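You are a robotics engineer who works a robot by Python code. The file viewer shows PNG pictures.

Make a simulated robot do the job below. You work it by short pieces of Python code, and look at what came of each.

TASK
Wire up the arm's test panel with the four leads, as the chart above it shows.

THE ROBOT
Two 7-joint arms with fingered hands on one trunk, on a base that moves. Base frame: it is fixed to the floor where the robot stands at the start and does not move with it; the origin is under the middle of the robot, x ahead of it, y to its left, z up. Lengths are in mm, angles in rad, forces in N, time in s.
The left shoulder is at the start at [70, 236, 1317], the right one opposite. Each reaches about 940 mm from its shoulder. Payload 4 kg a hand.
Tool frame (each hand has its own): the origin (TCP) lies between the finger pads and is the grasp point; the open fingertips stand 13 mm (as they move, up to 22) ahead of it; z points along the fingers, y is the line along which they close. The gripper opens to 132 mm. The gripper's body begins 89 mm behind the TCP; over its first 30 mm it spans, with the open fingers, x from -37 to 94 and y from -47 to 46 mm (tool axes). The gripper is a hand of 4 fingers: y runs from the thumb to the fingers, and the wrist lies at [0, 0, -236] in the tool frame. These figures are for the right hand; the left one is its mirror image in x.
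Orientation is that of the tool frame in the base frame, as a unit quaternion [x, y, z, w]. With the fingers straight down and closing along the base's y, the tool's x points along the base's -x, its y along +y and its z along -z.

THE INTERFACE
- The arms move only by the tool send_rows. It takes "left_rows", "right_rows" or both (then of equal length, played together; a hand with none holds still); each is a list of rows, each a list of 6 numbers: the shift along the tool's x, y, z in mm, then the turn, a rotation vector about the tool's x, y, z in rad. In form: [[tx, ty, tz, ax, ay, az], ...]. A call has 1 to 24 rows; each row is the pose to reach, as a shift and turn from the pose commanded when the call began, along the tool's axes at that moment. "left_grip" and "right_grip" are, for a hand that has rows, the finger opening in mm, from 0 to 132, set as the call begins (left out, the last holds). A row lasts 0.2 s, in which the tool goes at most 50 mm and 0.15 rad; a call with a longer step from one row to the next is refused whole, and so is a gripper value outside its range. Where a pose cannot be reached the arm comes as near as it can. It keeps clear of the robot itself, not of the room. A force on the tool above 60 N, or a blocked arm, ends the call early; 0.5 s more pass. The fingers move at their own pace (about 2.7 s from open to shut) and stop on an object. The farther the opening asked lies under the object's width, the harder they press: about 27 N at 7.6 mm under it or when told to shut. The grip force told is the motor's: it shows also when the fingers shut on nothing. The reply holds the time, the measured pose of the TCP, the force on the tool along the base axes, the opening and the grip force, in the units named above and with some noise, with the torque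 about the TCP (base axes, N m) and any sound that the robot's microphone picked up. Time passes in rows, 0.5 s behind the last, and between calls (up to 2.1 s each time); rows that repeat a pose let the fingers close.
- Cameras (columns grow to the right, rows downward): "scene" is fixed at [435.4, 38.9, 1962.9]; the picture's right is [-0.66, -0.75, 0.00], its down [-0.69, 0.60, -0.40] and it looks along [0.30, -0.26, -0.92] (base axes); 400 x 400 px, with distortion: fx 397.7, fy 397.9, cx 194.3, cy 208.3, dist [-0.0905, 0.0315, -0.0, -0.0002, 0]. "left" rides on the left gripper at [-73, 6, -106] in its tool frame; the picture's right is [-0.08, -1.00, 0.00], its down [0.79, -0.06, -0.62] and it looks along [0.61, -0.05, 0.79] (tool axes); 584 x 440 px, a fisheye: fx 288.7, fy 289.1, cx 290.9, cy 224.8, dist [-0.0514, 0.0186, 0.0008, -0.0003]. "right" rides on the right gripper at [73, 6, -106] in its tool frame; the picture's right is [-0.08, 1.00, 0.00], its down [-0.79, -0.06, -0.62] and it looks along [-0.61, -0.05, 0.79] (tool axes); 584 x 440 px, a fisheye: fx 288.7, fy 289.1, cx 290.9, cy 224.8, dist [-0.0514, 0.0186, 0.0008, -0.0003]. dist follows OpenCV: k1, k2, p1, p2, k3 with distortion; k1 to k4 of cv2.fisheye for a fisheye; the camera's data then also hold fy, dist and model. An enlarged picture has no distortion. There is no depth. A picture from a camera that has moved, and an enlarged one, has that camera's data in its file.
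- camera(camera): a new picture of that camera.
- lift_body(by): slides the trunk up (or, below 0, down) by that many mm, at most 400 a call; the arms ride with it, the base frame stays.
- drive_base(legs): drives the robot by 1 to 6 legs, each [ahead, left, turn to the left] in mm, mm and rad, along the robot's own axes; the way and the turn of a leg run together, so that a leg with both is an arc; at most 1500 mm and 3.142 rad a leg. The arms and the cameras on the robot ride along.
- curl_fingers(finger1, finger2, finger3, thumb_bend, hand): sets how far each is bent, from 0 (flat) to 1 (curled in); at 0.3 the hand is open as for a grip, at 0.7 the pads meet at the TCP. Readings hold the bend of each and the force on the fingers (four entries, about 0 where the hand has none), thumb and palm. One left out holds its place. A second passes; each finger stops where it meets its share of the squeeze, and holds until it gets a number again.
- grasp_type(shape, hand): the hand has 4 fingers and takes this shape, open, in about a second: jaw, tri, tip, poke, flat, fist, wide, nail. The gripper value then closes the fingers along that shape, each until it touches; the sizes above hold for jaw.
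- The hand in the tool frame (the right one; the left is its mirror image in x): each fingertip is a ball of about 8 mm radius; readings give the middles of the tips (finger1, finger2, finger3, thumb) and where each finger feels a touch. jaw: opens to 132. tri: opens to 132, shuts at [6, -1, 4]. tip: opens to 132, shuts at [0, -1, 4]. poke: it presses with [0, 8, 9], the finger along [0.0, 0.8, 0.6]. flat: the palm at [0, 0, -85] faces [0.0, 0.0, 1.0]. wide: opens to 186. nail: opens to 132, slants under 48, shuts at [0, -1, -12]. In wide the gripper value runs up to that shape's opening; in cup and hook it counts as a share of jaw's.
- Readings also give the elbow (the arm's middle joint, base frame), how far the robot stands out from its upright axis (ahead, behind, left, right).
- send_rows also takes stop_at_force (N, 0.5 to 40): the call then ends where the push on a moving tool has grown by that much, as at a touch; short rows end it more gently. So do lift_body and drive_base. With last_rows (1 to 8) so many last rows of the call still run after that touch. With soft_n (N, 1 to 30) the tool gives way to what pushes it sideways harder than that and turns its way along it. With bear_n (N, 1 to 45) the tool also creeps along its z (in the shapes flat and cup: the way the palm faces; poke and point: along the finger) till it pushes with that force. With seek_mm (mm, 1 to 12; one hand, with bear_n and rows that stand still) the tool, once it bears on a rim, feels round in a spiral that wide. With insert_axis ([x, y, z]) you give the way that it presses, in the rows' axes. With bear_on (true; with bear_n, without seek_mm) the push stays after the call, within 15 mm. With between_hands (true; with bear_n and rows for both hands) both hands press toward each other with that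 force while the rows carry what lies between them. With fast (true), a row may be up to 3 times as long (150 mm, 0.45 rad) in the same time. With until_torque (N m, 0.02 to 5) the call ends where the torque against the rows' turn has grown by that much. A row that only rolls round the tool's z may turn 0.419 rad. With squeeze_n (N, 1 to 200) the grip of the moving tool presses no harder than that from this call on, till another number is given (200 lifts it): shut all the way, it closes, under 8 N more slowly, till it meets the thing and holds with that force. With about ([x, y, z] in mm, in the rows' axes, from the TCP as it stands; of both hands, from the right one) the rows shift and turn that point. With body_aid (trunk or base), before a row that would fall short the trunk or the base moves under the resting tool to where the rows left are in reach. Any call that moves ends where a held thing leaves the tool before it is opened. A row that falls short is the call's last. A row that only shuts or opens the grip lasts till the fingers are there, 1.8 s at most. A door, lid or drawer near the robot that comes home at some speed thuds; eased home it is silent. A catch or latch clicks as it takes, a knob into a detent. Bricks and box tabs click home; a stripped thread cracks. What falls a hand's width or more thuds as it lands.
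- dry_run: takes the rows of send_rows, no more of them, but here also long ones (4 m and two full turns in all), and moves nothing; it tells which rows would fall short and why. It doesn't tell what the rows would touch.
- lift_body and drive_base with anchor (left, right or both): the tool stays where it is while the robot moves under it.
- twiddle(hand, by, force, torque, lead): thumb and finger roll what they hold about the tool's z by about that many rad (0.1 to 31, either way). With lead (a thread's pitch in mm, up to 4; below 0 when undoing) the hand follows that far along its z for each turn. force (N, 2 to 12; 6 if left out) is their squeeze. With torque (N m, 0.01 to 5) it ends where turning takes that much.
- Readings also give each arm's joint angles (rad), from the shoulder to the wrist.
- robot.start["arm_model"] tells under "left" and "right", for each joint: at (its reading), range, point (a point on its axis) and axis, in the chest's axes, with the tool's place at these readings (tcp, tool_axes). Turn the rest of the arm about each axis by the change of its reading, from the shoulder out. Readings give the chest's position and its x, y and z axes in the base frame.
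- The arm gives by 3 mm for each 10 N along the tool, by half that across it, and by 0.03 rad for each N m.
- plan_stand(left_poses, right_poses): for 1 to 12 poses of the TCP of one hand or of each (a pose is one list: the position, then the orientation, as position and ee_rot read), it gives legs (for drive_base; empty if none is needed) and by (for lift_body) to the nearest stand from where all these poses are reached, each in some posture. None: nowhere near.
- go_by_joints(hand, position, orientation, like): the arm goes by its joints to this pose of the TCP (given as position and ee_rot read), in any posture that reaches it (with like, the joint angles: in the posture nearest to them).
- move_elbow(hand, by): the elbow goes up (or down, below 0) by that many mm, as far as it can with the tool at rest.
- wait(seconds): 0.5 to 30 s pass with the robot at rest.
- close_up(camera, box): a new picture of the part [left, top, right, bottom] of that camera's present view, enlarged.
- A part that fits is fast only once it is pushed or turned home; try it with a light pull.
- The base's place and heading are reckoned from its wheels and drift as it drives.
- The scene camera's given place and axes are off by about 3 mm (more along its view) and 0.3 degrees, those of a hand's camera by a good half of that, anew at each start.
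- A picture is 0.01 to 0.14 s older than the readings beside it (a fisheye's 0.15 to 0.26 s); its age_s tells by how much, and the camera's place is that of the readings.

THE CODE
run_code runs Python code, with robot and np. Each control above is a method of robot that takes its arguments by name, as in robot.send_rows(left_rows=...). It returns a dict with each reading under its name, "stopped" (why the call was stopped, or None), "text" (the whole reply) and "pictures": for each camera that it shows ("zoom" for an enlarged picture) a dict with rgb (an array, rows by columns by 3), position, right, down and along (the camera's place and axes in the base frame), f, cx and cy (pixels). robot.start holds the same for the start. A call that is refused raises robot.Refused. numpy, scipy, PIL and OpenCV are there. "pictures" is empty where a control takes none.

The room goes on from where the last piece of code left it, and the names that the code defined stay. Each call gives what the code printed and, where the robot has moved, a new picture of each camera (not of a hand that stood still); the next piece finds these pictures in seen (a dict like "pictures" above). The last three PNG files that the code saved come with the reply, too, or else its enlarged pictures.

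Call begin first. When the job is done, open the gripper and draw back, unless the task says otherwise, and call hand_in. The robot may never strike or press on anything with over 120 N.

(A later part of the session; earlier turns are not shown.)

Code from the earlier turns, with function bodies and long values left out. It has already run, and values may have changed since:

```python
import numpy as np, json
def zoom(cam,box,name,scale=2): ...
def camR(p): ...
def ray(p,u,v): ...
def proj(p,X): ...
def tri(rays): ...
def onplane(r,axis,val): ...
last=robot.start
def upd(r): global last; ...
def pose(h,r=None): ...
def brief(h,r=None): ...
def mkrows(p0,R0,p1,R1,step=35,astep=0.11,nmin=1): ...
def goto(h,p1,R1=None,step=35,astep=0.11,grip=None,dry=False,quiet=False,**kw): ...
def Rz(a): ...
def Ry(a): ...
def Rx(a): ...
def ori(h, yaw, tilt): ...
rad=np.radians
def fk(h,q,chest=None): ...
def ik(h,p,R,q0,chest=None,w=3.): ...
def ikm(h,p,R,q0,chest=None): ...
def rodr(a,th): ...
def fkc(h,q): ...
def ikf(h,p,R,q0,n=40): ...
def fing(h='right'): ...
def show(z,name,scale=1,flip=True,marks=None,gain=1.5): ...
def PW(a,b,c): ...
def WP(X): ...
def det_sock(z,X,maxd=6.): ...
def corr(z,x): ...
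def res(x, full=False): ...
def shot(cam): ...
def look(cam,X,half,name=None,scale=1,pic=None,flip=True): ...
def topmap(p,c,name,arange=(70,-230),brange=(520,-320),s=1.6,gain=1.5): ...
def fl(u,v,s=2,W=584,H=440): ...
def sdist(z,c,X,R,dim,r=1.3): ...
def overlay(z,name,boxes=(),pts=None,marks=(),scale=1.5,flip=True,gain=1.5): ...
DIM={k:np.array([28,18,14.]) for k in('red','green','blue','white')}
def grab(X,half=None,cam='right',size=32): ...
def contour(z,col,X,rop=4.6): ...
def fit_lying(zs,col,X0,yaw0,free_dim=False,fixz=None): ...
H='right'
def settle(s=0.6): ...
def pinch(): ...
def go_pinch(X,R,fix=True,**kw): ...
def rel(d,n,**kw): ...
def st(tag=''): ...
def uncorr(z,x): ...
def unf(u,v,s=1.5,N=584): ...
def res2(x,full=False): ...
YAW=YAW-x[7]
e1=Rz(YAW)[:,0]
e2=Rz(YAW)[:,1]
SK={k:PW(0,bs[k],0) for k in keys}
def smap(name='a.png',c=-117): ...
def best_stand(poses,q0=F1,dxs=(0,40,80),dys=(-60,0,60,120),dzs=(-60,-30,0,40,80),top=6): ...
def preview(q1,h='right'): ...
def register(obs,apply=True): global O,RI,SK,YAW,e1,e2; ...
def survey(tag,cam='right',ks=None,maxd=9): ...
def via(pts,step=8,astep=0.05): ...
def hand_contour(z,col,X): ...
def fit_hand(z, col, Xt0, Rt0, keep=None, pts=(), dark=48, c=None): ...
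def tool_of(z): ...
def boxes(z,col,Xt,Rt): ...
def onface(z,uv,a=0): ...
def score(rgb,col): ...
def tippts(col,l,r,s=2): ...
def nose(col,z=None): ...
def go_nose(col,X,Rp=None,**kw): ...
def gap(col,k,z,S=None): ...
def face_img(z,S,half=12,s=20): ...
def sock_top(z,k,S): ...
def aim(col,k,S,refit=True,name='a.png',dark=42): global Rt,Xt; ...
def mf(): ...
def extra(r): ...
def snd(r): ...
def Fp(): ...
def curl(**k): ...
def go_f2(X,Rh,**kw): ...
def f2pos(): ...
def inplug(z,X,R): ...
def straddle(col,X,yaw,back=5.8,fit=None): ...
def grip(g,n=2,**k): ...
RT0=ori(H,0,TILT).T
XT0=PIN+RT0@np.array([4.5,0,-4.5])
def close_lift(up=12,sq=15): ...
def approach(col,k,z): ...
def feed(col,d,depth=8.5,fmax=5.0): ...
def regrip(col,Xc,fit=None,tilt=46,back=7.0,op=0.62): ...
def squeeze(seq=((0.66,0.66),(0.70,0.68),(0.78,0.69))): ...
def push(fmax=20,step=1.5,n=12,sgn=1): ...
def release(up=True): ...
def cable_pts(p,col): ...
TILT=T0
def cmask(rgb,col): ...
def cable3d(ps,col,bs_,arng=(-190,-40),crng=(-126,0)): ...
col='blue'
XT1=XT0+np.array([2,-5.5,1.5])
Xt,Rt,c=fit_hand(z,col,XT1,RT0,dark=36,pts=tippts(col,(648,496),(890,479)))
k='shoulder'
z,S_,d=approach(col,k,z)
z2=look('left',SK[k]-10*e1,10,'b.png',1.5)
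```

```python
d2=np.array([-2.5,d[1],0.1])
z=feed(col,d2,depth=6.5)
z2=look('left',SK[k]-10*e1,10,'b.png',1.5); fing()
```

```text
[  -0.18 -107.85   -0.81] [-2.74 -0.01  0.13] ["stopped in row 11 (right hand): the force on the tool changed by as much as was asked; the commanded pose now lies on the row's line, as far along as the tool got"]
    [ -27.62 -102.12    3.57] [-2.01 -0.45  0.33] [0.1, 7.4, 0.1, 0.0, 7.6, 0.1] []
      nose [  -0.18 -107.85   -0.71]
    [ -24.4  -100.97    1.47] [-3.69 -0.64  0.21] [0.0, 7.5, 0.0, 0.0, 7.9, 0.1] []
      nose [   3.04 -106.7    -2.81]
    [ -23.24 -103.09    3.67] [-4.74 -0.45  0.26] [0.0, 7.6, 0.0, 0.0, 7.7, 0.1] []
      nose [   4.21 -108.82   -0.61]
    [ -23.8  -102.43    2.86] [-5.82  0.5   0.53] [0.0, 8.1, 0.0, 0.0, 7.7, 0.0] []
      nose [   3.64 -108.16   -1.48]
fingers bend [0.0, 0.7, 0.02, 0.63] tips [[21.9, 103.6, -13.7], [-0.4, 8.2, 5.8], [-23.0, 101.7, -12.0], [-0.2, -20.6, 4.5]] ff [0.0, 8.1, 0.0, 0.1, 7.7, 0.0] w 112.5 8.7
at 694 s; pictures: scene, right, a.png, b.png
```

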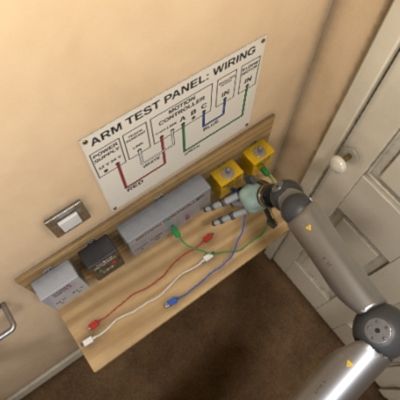

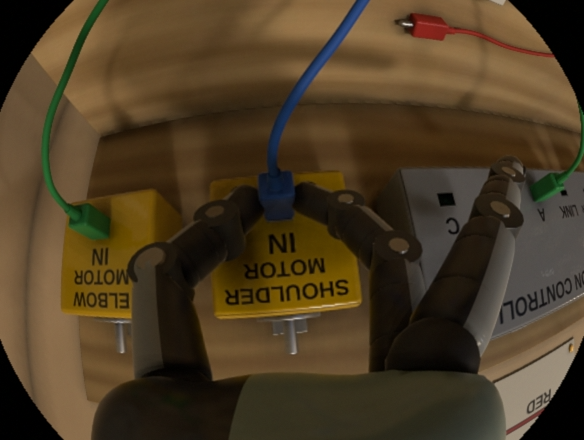

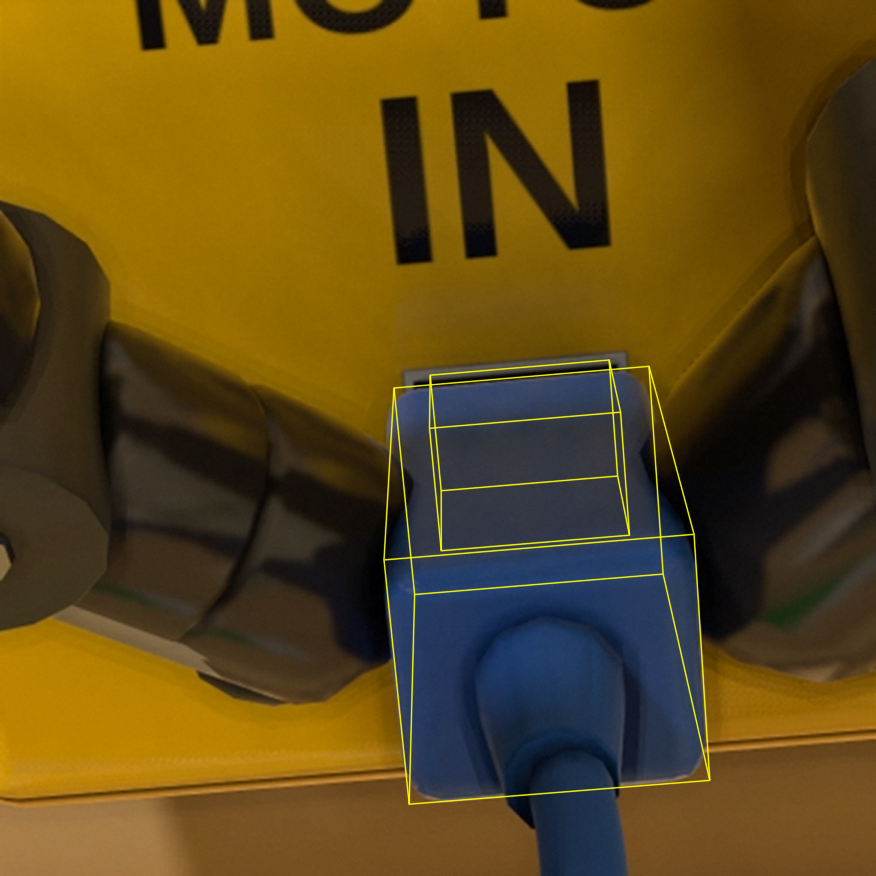

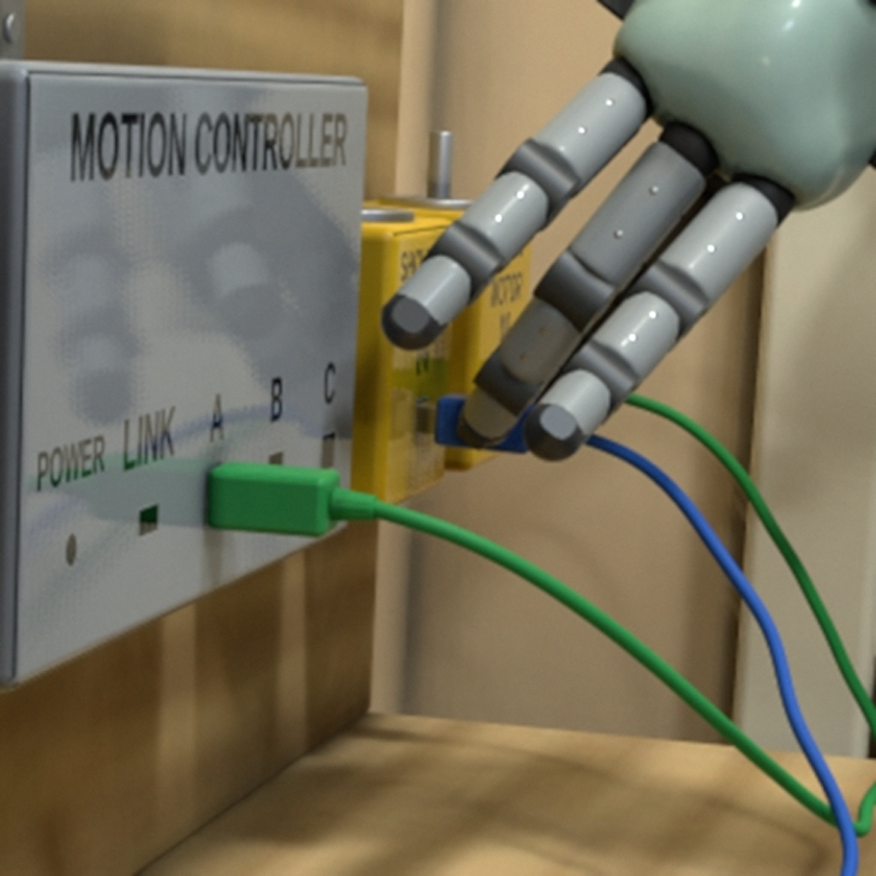

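```python
def regrip2(col,Xc,fit=None,tilt=46,back=7.0,op=0.62):
    F=Fp(); rel(np.clip(F[0]/2.0,-4,0)*e1,3)
    curl(finger2=op,thumb_bend=op)
    db=(Xc-pinch())@e2; rel(db*e2,4); 
    Rr=ori(H,YAW,rad(tilt))
    go_pinch(Xc-(back+2)*e1+[0,0,0.5],Rr,step=3,astep=0.04); st()
    z=grab(Xc,size=26)
    Xq,Rq=(fit(z,Xc,YAW) if fit else fit_lying([z],col,Xc,YAW)[:2]); q=inplug(z,Xq,Rz(YAW)); print('pinch in plug',q)
    overlay(z,'a.png',[(Xq,Rq,DIM[col])],marks=[pinch()])
    return Xq,q
Xc=PW(-20.5,-107.8,-1.2)
Xq,q=regrip2(col,Xc)
z2=look('left',SK[k]-10*e1,10,'b.png',1.5); fing()
```

```text
pinch [ -29.78 -108.3    -0.76] F [-0.38 -0.23  0.9 ] w 117.4 0.1 stop None []
blue abc [ -24.62 -107.59   -0.7 ] yaw -1.7 dim [27.4 15.4 13.5] inl 0.83 off [0. 0.]
pinch in plug [-4.56  0.01  1.04]
fingers bend [0.0, 0.62, 0.02, 0.62] tips [[23.1, 105.6, -14.8], [0.0, 21.3, 4.6], [-23.0, 101.7, -12.0], [0.3, -23.3, 4.0]] ff [0.1, 0.0, 0.0, 0.0, 0.0, 0.0] w 117.4 0.0
at 701 s; pictures: scene, right, a.png, b.png
```

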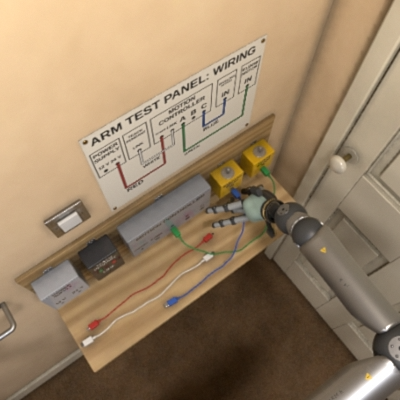

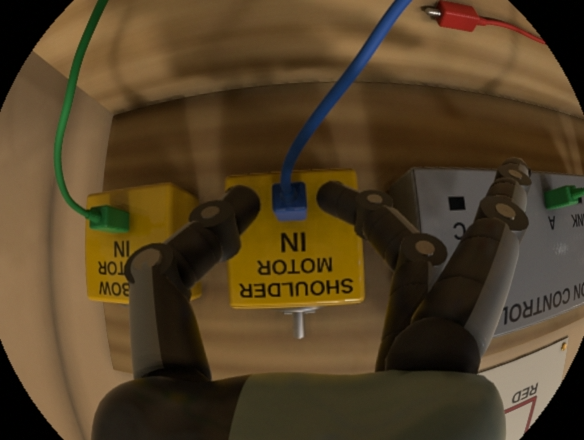

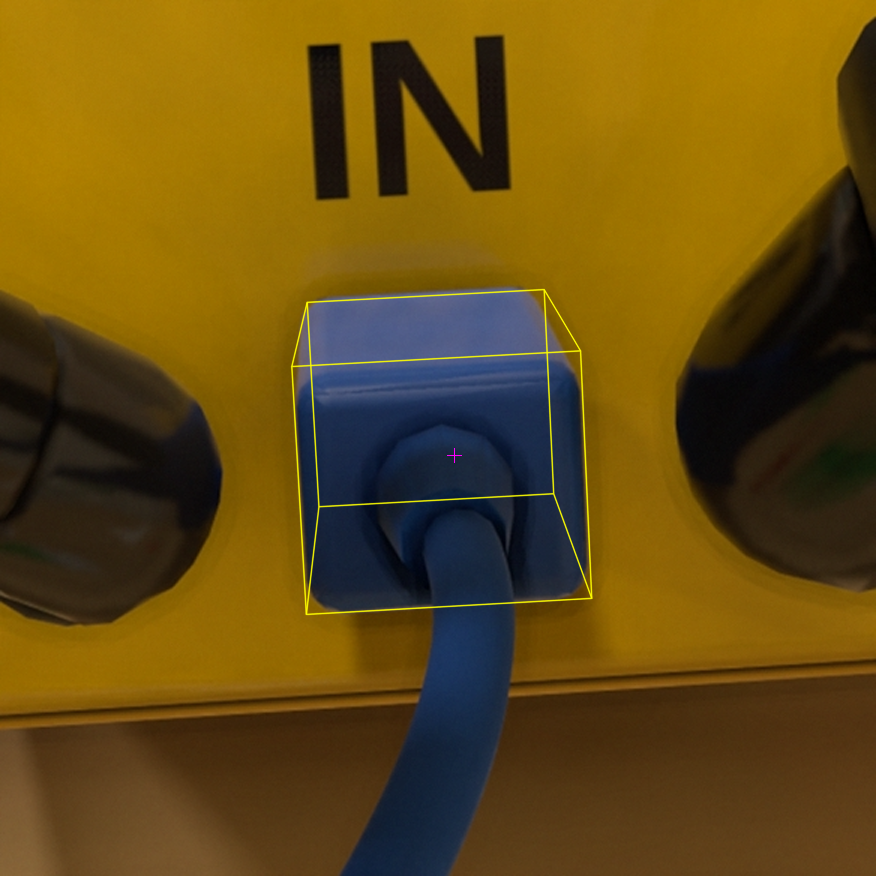

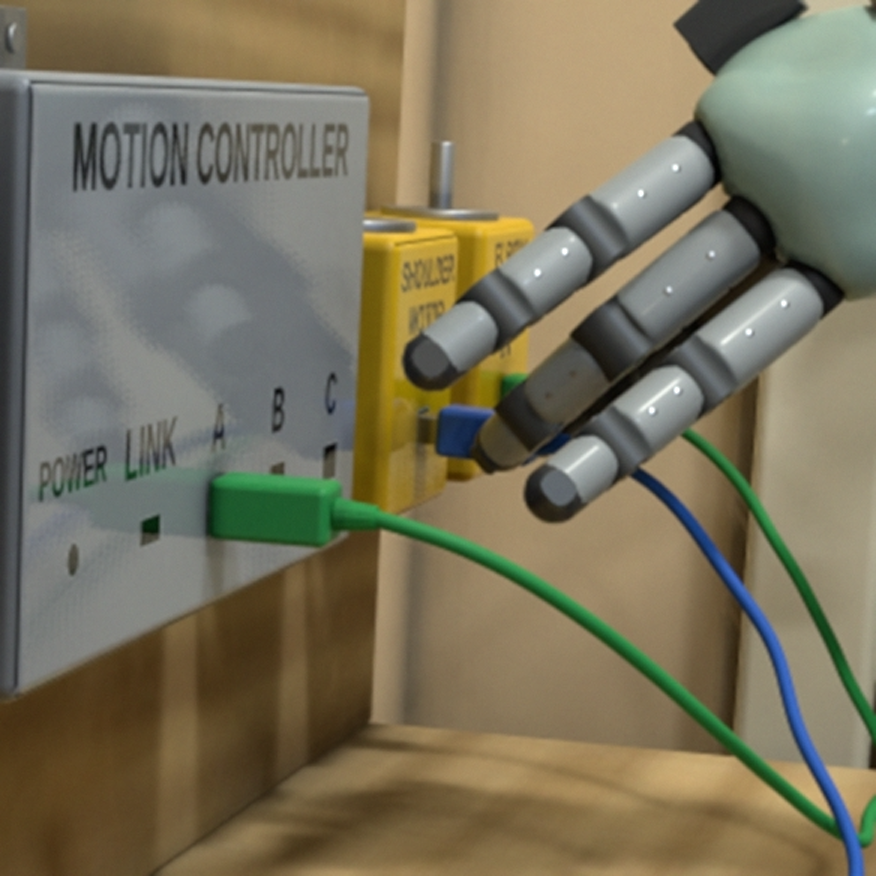

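```python
rel(1.5*e1+0.3*e2,3)
grip(22); grip(0,squeeze_n=200); curl(finger1=0,finger3=0); settle(); fing(); st(); print(Fp(), last['right_touch'])
res=push(22,1.6,14); print(res)
z2=look('left',SK[k]-10*e1,10,'b.png',1.5)
```

```text
tip bend [0.0, 0.64, 0.02, 0.64] tips [[23.8, 102.7, -12.1], [-0.9, 17.3, 4.3], [-22.9, 100.3, -10.4], [0.0, -20.4, 2.9]] ff [0.0, 0.0, 0.1, 0.0, 0.1, 0.1] w 20.9 0.1
tip bend [0.14, 0.67, 0.14, 0.66] tips [[23.1, 89.6, -1.8], [0.7, 13.0, 5.0], [-23.3, 89.3, -1.7], [-0.3, -13.6, 2.1]] ff [0.0, 24.5, 0.1, 0.1, 24.4, 0.0] w 12.9 27.1
fingers bend [0.0, 0.67, 0.01, 0.66] tips [[23.2, 103.7, -13.1], [0.7, 13.0, 5.0], [-22.7, 102.2, -12.8], [-0.3, -13.6, 2.1]] ff [0.0, 24.6, 0.1, 0.0, 24.3, 0.0] w 105.2 24.7
 pinch [ -27.39 -108.02   -0.66] F [ 0.9   0.07 -0.2 ] w 105.2 24.7 stop None []
[1.52 0.3  0.12] [None, [0.4, 8.9, 3.6], None, [-1.1, -7.5, 2.3]]
    [ -27.07 -108.3    -0.86] [-2.09  1.64  0.1 ] [0.1, 26.0, 0.1, 0.0, 24.8, 0.0] []
    [ -26.91 -107.88   -0.86] [-5.84  0.05  0.48] [0.0, 26.0, 0.1, 0.0, 26.3, 0.0] []
    [ -26.46 -107.15    0.84] [-7.79 -0.2   0.52] [0.1, 26.5, 0.0, 0.0, 26.9, 0.1] []
    [ -25.71 -107.88   -0.07] [-10.     0.1    1.02] [0.0, 27.3, 0.1, 0.1, 27.1, 0.0] []
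    [ -25.61 -106.69   -0.17] [-12.27  -0.12   0.54] [0.1, 27.5, 0.1, 0.0, 28.5, 0.1] []
    [ -25.11 -106.64   -0.18] [-14.42  -0.11   0.34] [0.0, 27.8, 0.0, 0.0, 28.8, 0.0] []
    [ -21.39 -108.08    0.03] [-10.66  -0.26  -0.21] [0.0, 27.5, 0.0, 0.0, 28.3, 0.1] ['heard: snap']
snap
at 712 s; pictures: scene, right, b.png
```

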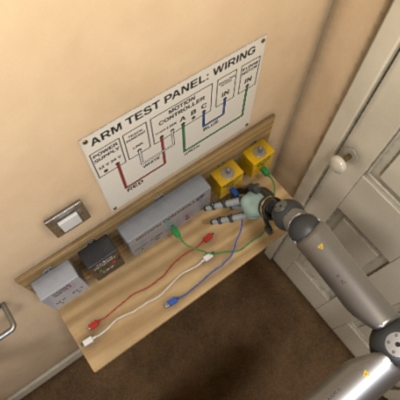

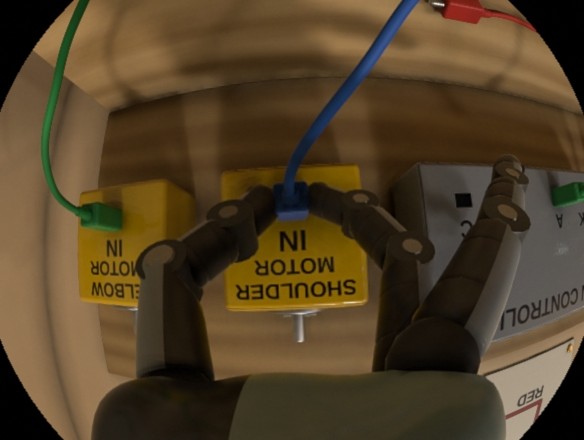

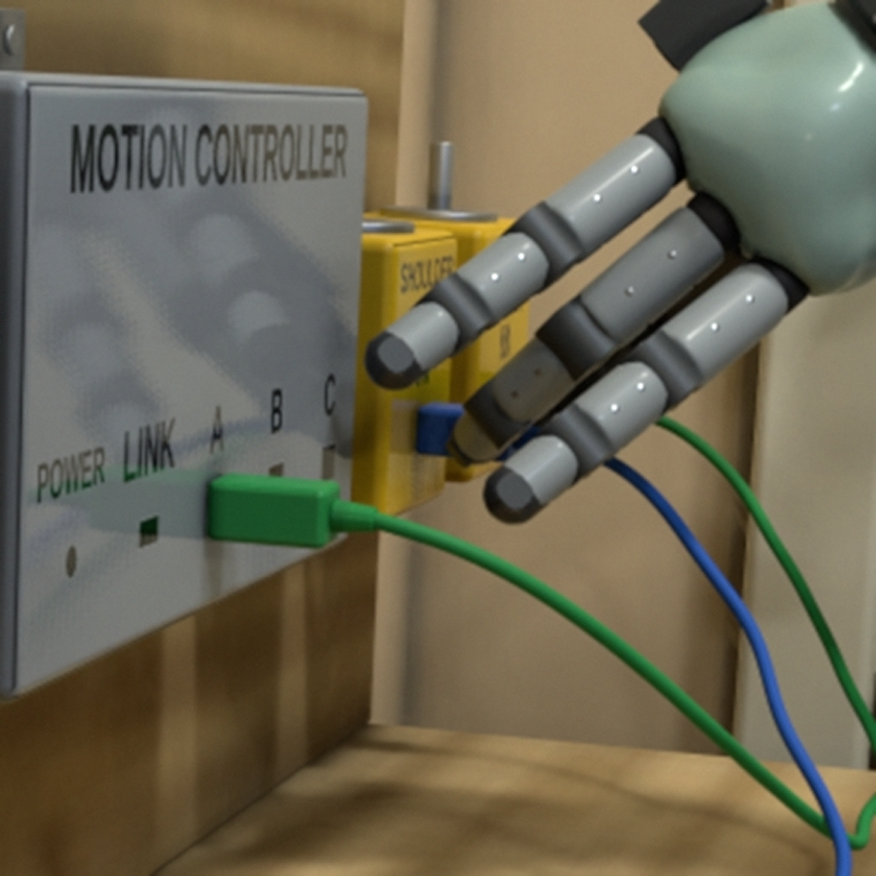

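```python
push(3.0,1.8,12,sgn=-1); push(16,2.2,10); release()
z2=look('left',SK[k]-10*e1,10,'b.png',1.5); smap('c.png');
```

```text
[ -21.48 -108.18   -0.17] [-8.5  -0.22  1.25] [0.1, 27.6, 0.0, 0.0, 27.9, 0.0] []
    [ -21.79 -108.      0.04] [-3.75 -0.99  0.19] [0.0, 26.5, 0.0, 0.1, 27.6, 0.0] []
    [ -21.71 -107.6     0.45] [-0.09 -0.73 -0.82] [0.0, 26.2, 0.0, 0.1, 27.2, 0.0] []
    [ -22.   -107.61    0.65] [ 4.02 -0.81 -0.89] [0.1, 25.9, 0.0, 0.0, 26.1, 0.0] []
    [ -21.8  -107.7     0.45] [ 0.73  0.14 -0.08] [0.1, 26.4, 0.0, 0.0, 26.1, 0.0] []
    [ -21.51 -107.77    0.33] [-3.72  0.53  0.14] [0.1, 26.7, 0.0, 0.0, 26.6, 0.0] []
    [ -20.96 -108.43    0.32] [-8.55  1.38 -0.08] [0.0, 27.6, 0.0, 0.0, 26.3, 0.0] []
    [ -20.66 -108.21    0.34] [-10.98  -0.11   0.51] [0.0, 27.0, 0.0, 0.0, 27.8, 0.0] []
    [ -20.52 -107.69    0.82] [-17.52  -0.06  -0.06] [0.0, 28.1, 0.1, 0.0, 29.1, 0.1] []
    [ -20.91 -107.62    0.83] [-10.72  -0.65   0.69] [0.1, 27.3, 0.1, 0.0, 28.2, 0.0] []
    [ -20.99 -107.63   -0.05] [-1.79 -1.92 -0.03] [0.0, 25.8, 0.0, 0.0, 27.6, 0.0] []
tip bend [0.0, 0.61, 0.02, 0.61] tips [[23.2, 103.7, -13.1], [0.2, 22.8, 5.4], [-22.8, 101.0, -10.3], [0.3, -23.8, 3.9]] ff [0.1, 0.1, 0.0, 0.1, 0.0, 0.1] w 30.1 0.1
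 pinch [ -20.35 -105.48    1.75] F [-0.01  0.1  -0.3 ] w 30.1 0.1 stop None []
 pinch [ -40.3  -106.9    28.35] F [ 0.7   0.05 -0.2 ] w 30.1 0.0 stop None []
at 726 s; pictures: scene, right, b.png, c.png
```

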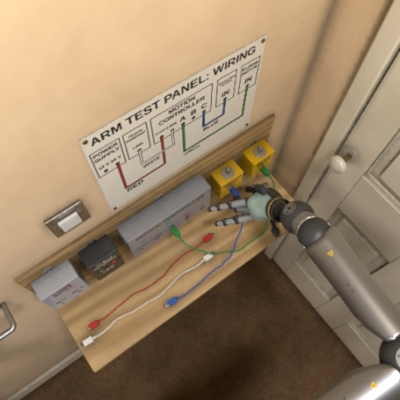

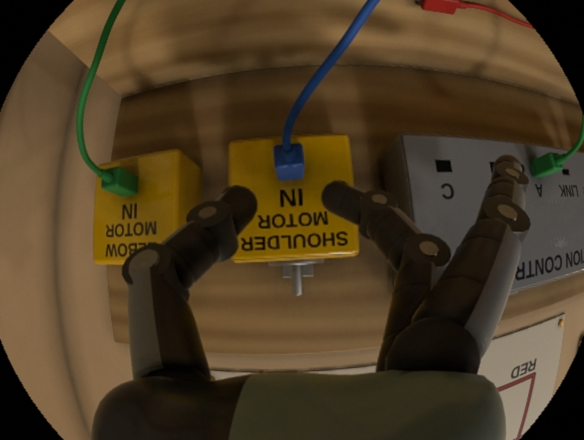

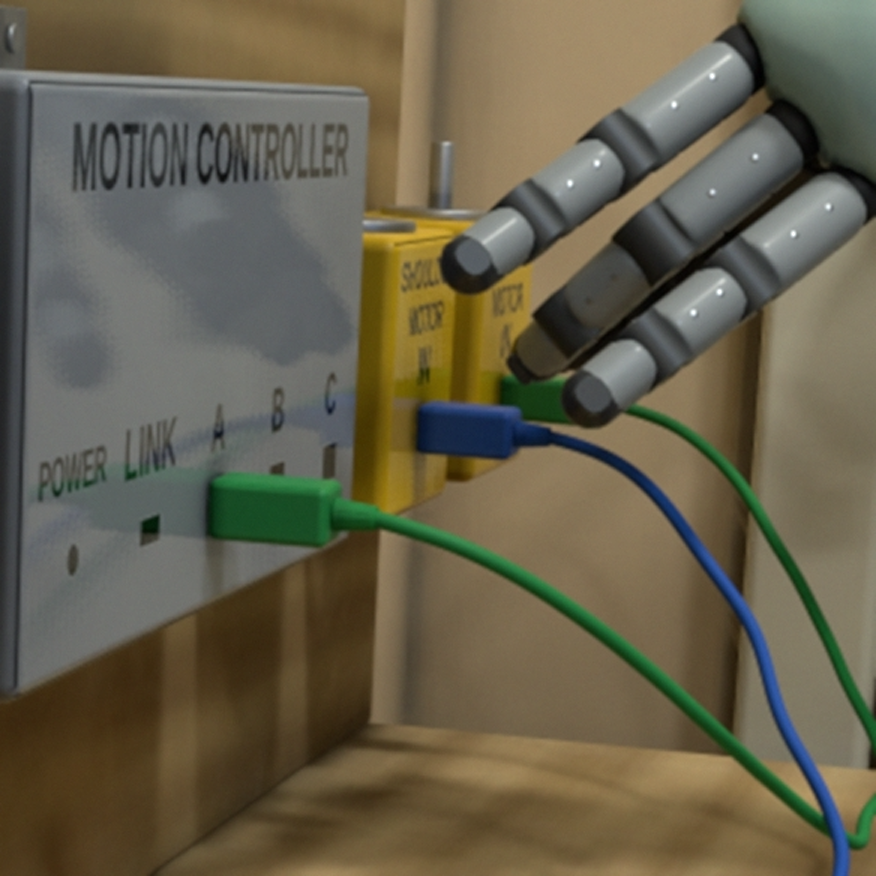

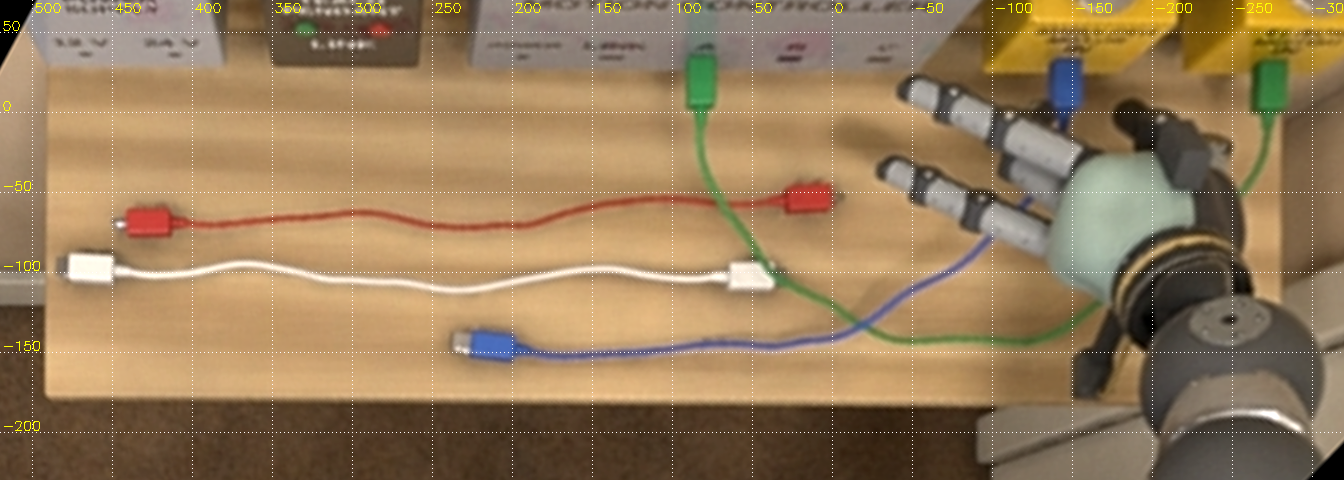

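```python
poses=[(PW(-100,-50,50),ori(H,YAW+rad(10),TILT)),(PW(-130,100,30),ori(H,YAW+rad(50),TILT)),(PW(-141,205,-30),ori(H,YAW+rad(83),TILT)),(PW(-141,210,-113),ori(H,YAW+rad(83),TILT))]
best_stand(poses,q0=last['right_joint angles'],dxs=(0,30),dys=(0,60,120),dzs=(-30,0,30))
brief('right'); brief('left'); print(WP(pose('left')[0]))
```

```text
0.43 (0, 60, 30) [ 0.34  2.14 -0.61  1.65 -0.61  0.53  0.15] [ 0.29  2.14 -0.53  1.83 -0.58  0.77 -0.29] [-0.17  2.11 -0.17  1.85 -0.56  0.87 -0.67] [-0.4   2.02 -0.1   1.84 -0.49  0.73 -0.72]
0.41 (0, 0, 30) [ 0.42  2.16 -0.59  1.85 -0.65  0.42  0.25] [ 0.36  2.11 -0.47  2.   -0.63  0.65 -0.18] [-0.2   2.04 -0.01  1.98 -0.64  0.74 -0.56] [-0.46  1.99  0.05  1.96 -0.53  0.6  -0.62]
0.4 (0, 60, 0) [ 0.33  2.17 -0.55  1.63 -0.66  0.58  0.15] [ 0.31  2.16 -0.48  1.81 -0.63  0.82 -0.28] [-0.11  2.14 -0.17  1.85 -0.59  0.93 -0.65] [-0.3   2.04 -0.13  1.85 -0.53  0.77 -0.7 ]
0.4 (0, 120, 30) [ 0.21  2.1  -0.58  1.42 -0.58  0.67  0.06] [ 0.19  2.15 -0.56  1.64 -0.53  0.91 -0.38] [-0.21  2.16 -0.29  1.7  -0.46  1.01 -0.74] [-0.41  2.06 -0.21  1.68 -0.42  0.88 -0.79]
0.38 (0, 0, 0) [ 0.42  2.18 -0.52  1.82 -0.7   0.47  0.26] [ 0.38  2.13 -0.41  1.98 -0.68  0.7  -0.16] [-0.13  2.08 -0.02  1.98 -0.64  0.8  -0.53] [-0.36  2.01  0.02  1.98 -0.56  0.65 -0.59]
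0.38 (30, 60, 30) [ 0.46  2.18 -0.73  1.72 -0.59  0.54  0.13] [ 0.42  2.18 -0.66  1.9  -0.58  0.77 -0.31] [-0.    2.09 -0.31  1.94 -0.61  0.85 -0.7 ] [-0.2   1.97 -0.25  1.92 -0.57  0.7  -0.77]
0.38 (0, 0, 0) [ 0.42  2.18 -0.52  1.82 -0.7   0.47  0.26] [ 0.38  2.13 -0.41  1.98 -0.68  0.7  -0.16] [-0.13  2.08 -0.02  1.98 -0.64  0.8  -0.53] [-0.36  2.01  0.02  1.98 -0.56  0.65 -0.59]
right t 726.1 p [709.2, -372.9, 976.6] F [0.7, 0.0, -0.2] T [-0.02, -0.03, 0.0] w 30.1 0.0 stop None elb [210.7, -266.7, 1237.5] q [0.398, 2.066, -0.604, 1.724, -0.499, 0.267, 0.332]
left t 726.1 p [629.6, 437.7, 1010.4] F [-0.2, 0.3, 0.3] T [-0.01, 0.02, 0.0] w 131.9 0.1 stop None elb [383.7, 824.9, 1176.9] q [2.218, 1.171, -1.798, 2.115, -1.021, 0.689, -0.202]
[-184.42  696.03   65.28]
at 726 s; pictures: none, as the robot has not moved
```

```python
ok=via([(-90,-100,55,0),(-130,60,55,40),(-141,205,0,83),(-141,205,-70,83)],step=14,astep=0.08)
grip(24); brief('right')
X0=PW(-141,213,-118)
z=grab(X0); X,R,dim,cs=fit_lying([z],col,X0,YAW+rad(85),fixz=X0[2])
overlay(z,'a.png',[(X,R,DIM[col])],marks=[pinch()])
z2=look('left',PW(-130,150,-60),55,'b.png',1.5)
```

```text
(-90, -100, 55, 0) pinch [ -90.43 -101.04   56.41] F [-0.99  1.13 -0.3 ] w 30.1 0.0 stop None []
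(-130, 60, 55, 40) pinch [-130.54   60.22   57.18] F [0.45 0.64 0.2 ] w 30.1 0.0 stop None []
(-141, 205, 0, 83) pinch [-142.14  206.13   -2.6 ] F [-0.19 -0.11 -0.4 ] w 30.1 0.1 stop None []
(-141, 205, -70, 83) pinch [-139.38  204.23  -70.7 ] F [-0.38  0.97  0.4 ] w 30.1 0.1 stop None []
tip bend [0.01, 0.63, 0.02, 0.63] tips [[22.9, 102.9, -12.1], [-1.3, 19.1, 4.6], [-22.8, 101.0, -10.3], [-0.1, -21.0, 2.7]] ff [0.0, 0.0, 0.0, 0.1, 0.0, 0.1] w 23.3 0.1
right t 736.4 p [636.0, -58.5, 878.5] F [0.1, -1.2, 0.6] T [0.0, -0.02, -0.03] w 23.3 0.1 stop None elb [318.6, -241.4, 1273.2] q [-0.22, 2.189, -0.147, 1.998, -0.37, 0.763, -0.475]
blue abc [-141.94  206.82 -118.  ] yaw 83.0 dim [27.4 15.4 13.5] inl 0.94 off [0.03 0.56]
at 737 s; pictures: scene, right, a.png, b.png
```

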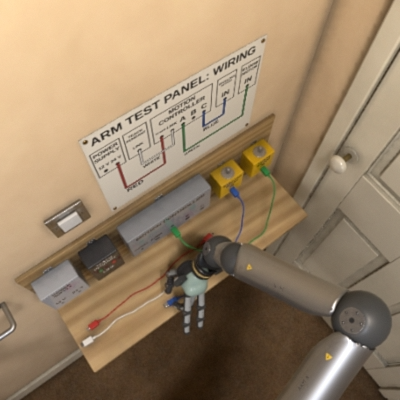

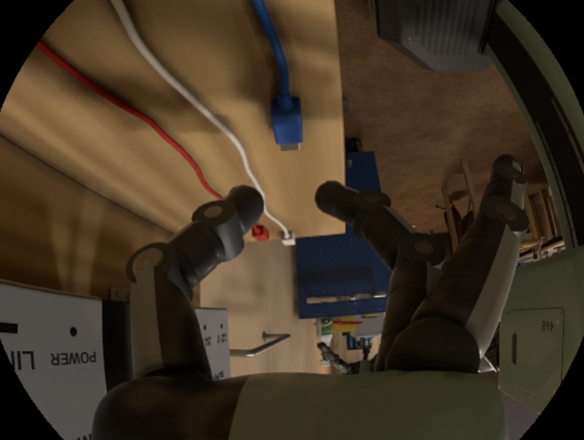

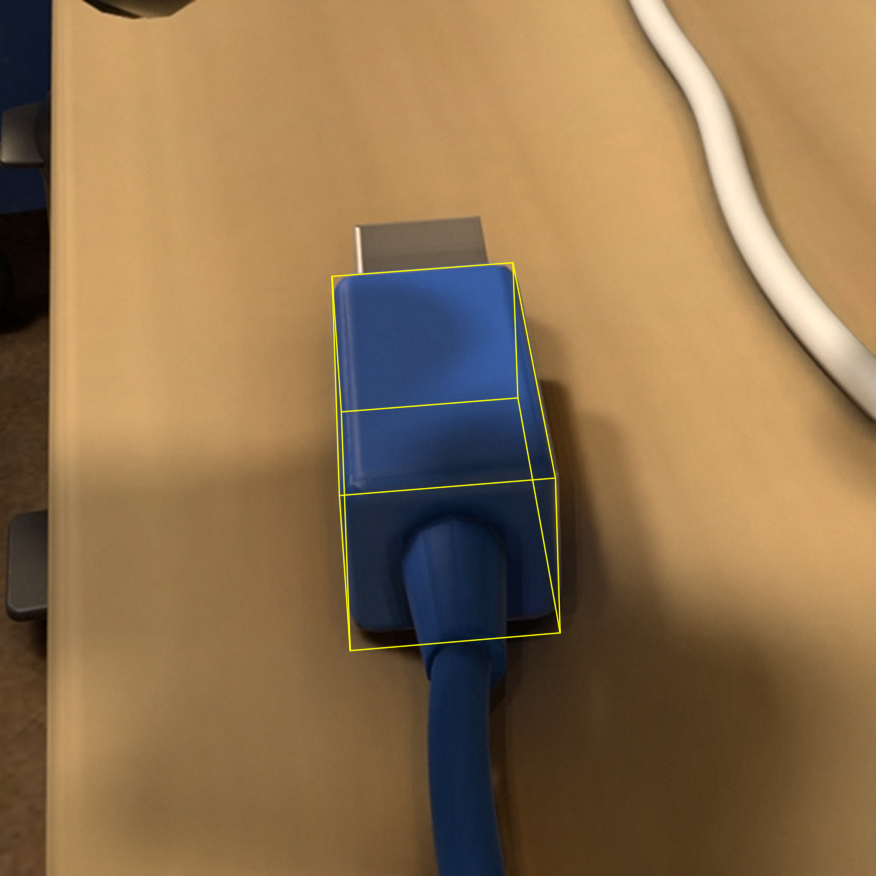

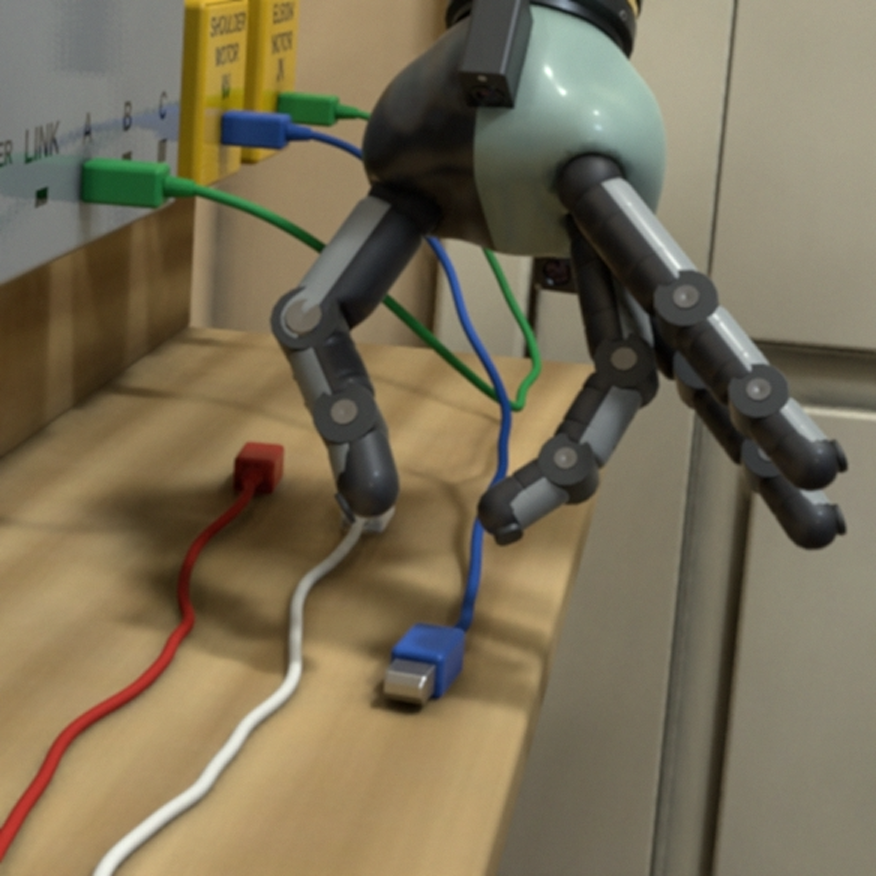

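```python
yaw=np.arctan2(R[1,0],R[0,0])
X,R=straddle(col,X,yaw,back=3.0)
fing()
z2=look('left',pinch(),20,'b.png',1.5)
```

```text
pinch [-143.54  202.2  -108.01] F [-0.28 -0.22  0.  ] w 24.2 0.1 stop None []
blue abc [-139.88  207.49 -118.21] yaw 83.1 dim [27.4 15.4 13.5] inl 0.94 off [-0.  0.]
pinch in plug [-4.5   2.39 10.91]
touch pinch [-141.01  203.3  -112.7 ] F [-0.07  0.9  -0.5 ] w 24.1 0.1 stop stopped in row 8 (right hand): the force on the tool changed by as much as was asked; the commanded pose now lies on the row's line, as far along as the tool got []
[None, None, None, [6.1, -23.8, 15.0]] [-0.14 -0.15  1.57]
blue abc [-140.44  206.99 -117.94] yaw 83.6 dim [27.4 15.4 13.5] inl 0.93 off [0. 0.]
pinch in plug [-3.48  0.02  5.49]
tip bend [0.01, 0.63, 0.02, 0.63] tips [[22.9, 102.9, -12.1], [0.3, 19.4, 4.6], [-22.8, 101.0, -10.3], [0.3, -21.7, 4.5]] ff [0.0, 0.0, 0.1, 0.0, 1.1, 0.0] w 23.8 0.0
at 745 s; pictures: scene, right, a.png, b.png
```

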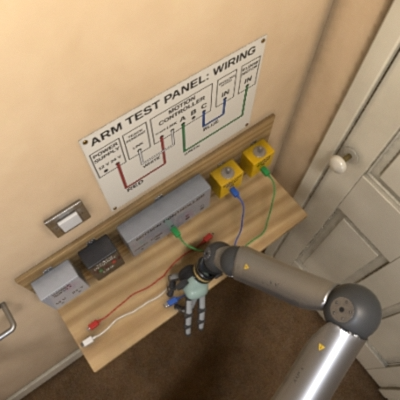

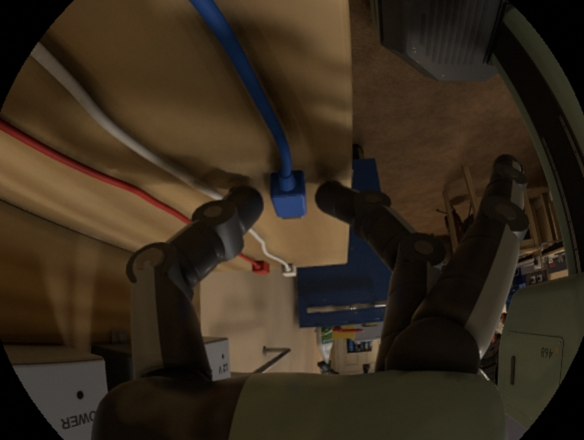

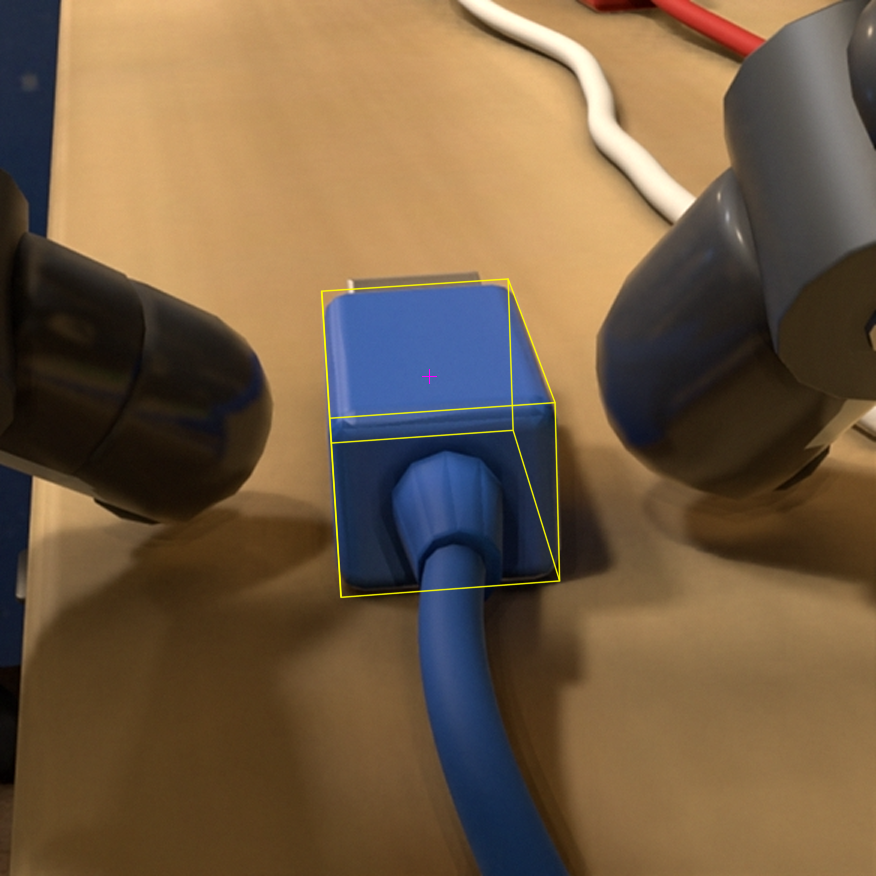

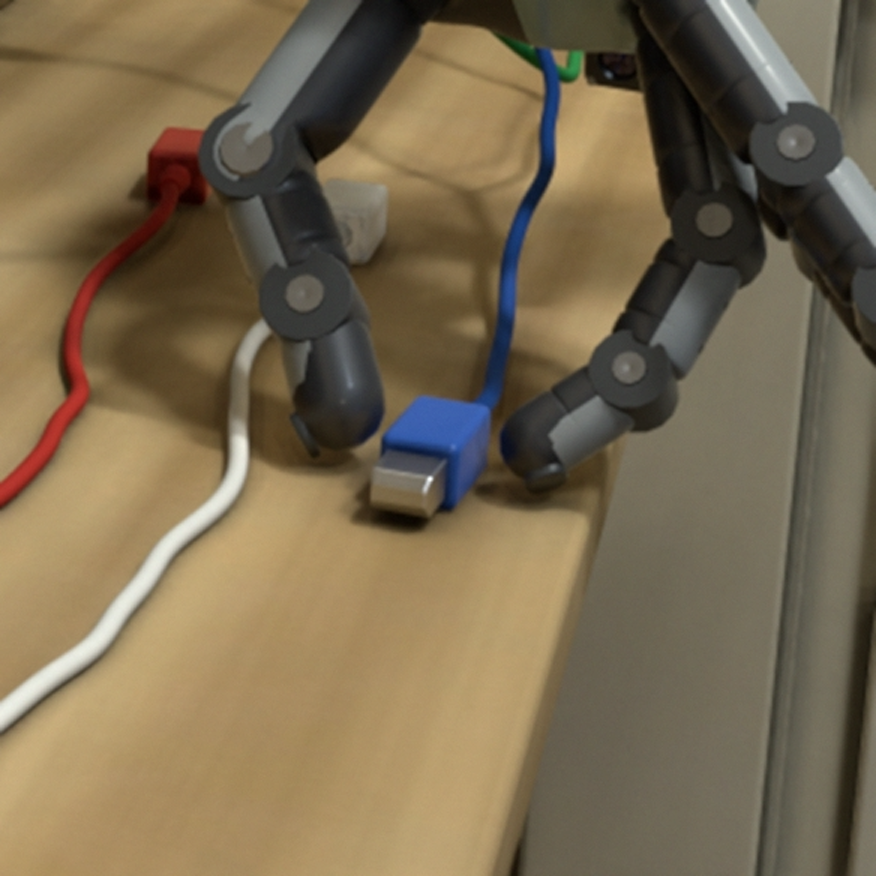

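```python
z=close_lift()
Xt,Rt,c=fit_hand(z,col,XT0,RT0,dark=36); print(Xt)
overlay(z,'a.png',boxes(z,col,Xt,Rt),c,scale=1.5)
z2=look('left',pinch(),20,'b.png',1.5)
```

```text
tip bend [0.17, 0.67, 0.18, 0.66] tips [[23.5, 87.9, -1.3], [0.1, 13.3, 5.0], [-23.1, 86.4, -0.4], [0.3, -15.7, 2.6]] ff [0.0, 6.1, 0.0, 0.1, 7.0, 0.0] w 12.3 7.2
tip bend [0.22, 0.67, 0.22, 0.66] tips [[22.4, 82.9, 1.9], [0.1, 13.3, 5.0], [-23.2, 82.4, 2.1], [0.3, -15.7, 2.6]] ff [0.1, 6.2, 0.0, 0.0, 6.9, 0.0] w 12.2 6.9
[-0.43 -0.06  0.59]
tip bend [0.22, 0.67, 0.24, 0.66] tips [[22.4, 82.9, 1.9], [0.1, 13.3, 5.0], [-23.4, 79.9, 3.2], [0.3, -15.7, 2.6]] ff [0.0, 5.9, 0.0, 0.1, 5.9, 0.1] w 12.2 6.6
lift pinch [-140.87  204.11 -101.4 ] F [-0.38 -0.33  0.9 ] w 101.5 6.3 stop None []
fingers bend [0.05, 0.67, 0.08, 0.66] tips [[22.3, 98.3, -7.7], [0.1, 13.3, 5.0], [-23.2, 95.4, -5.3], [0.3, -15.7, 2.6]] ff [0.0, 5.9, 0.1, 0.0, 5.9, 0.0] w 101.5 6.3
[None, [-0.6, 6.9, 5.0], None, [0.2, -9.4, 3.9]]
in hand: d [-1.68 -0.57 -0.75] roll/pitch/yaw [ 0.44 -0.2   0.85] inl 0.81 185
[ 0.71 -1.27 10.42]
at 751 s; pictures: scene, right, a.png, b.png
```

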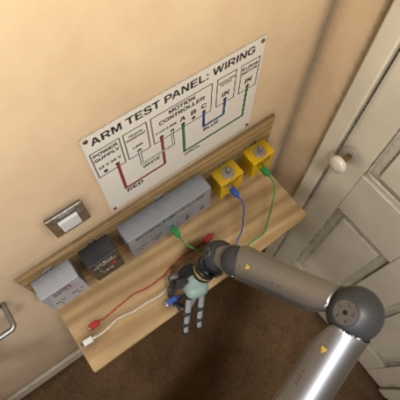

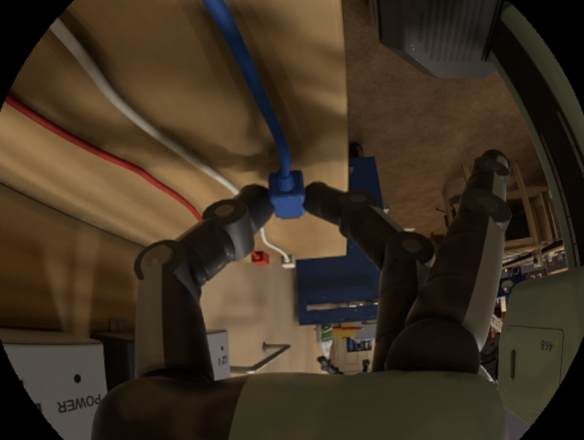

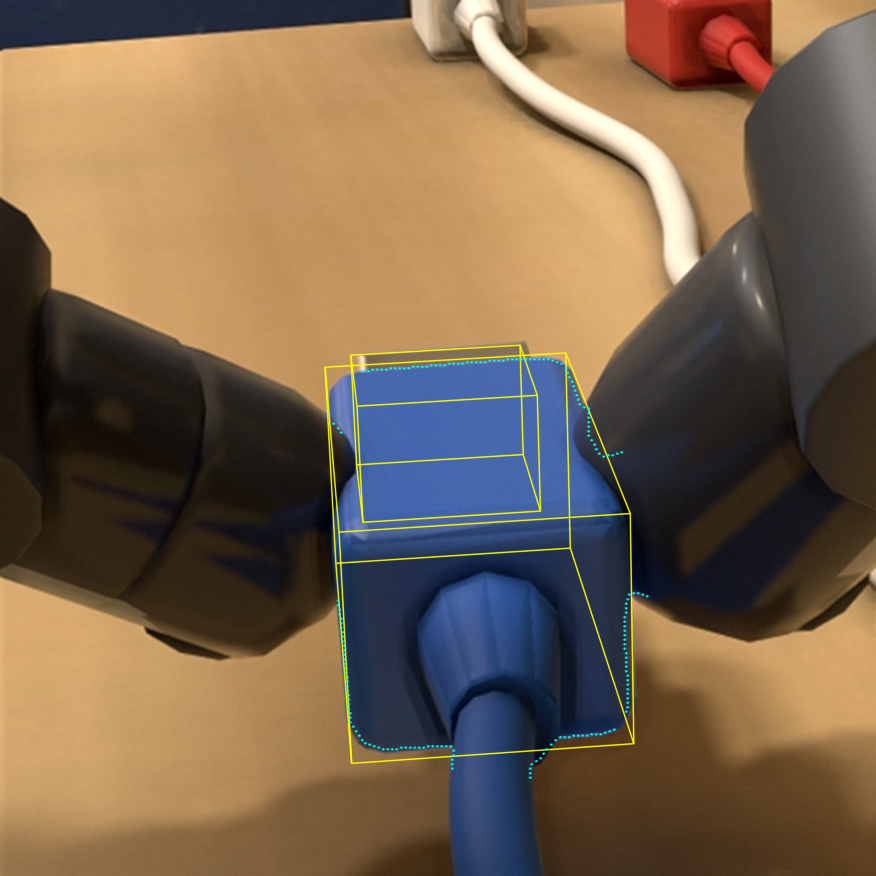

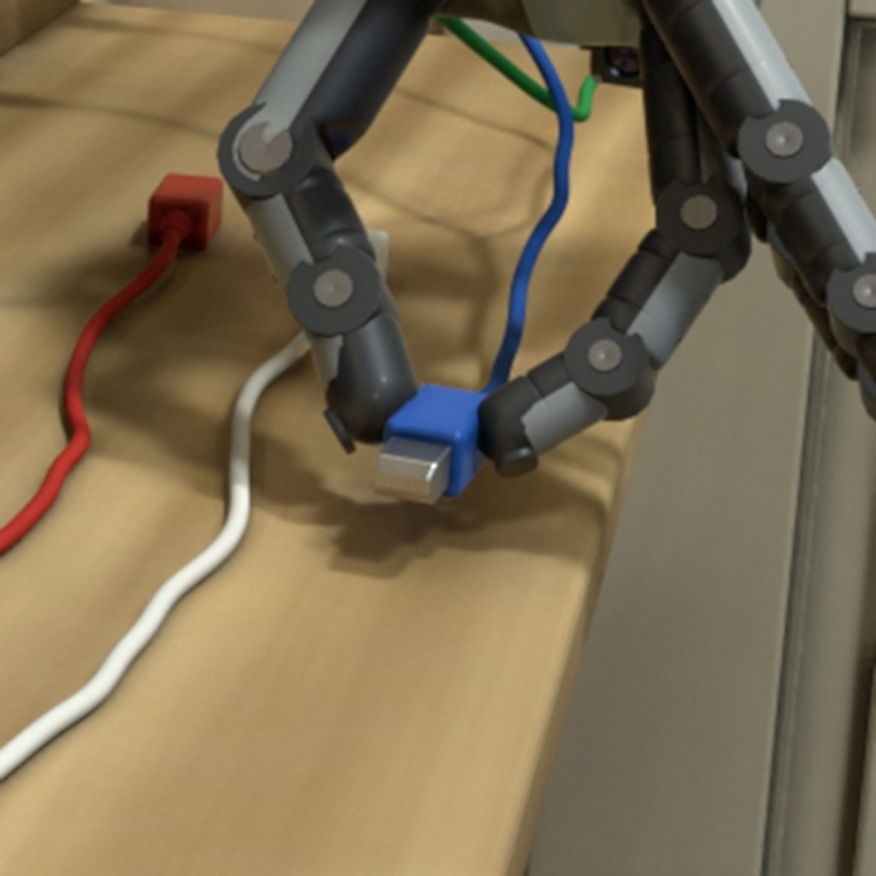

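```python
ok=via([(-141,198,-10,83),(-135,130,35,55),(-115,40,35,20),(-90,-2,30,0)])
curl(finger1=0.27,finger3=0); settle(0.5); fing()
p=shot('right'); show(p,'a.png',scale=1.5,flip=True)
z2=look('left',PW(-110,0,-40),50,'b.png',1.5); smap('c.png');
```

```text
(-141, 198, -10, 83) pinch [-141.62  196.73  -12.11] F [ 0.48  0.24 -0.5 ] w 101.5 6.2 stop None []
(-135, 130, 35, 55) pinch [-133.95  130.39   37.41] F [-0.58 -0.34  0.  ] w 101.5 5.7 stop None []
(-115, 40, 35, 20) pinch [-115.29   40.22   34.79] F [-0.14  0.49 -0.1 ] w 101.5 5.9 stop None []
(-90, -2, 30, 0) pinch [-89.57  -4.2   30.61] F [ 0.28  0.32 -0.5 ] w 101.5 5.5 stop None []
fingers bend [0.14, 0.67, 0.07, 0.66] tips [[23.0, 89.1, -1.7], [0.1, 13.3, 5.0], [-23.7, 95.5, -6.0], [0.3, -15.7, 2.6]] ff [0.0, 5.8, 0.0, 0.0, 5.7, 0.0] w 92.1 5.3
at 763 s; pictures: scene, right, a.png, b.png, c.png
```

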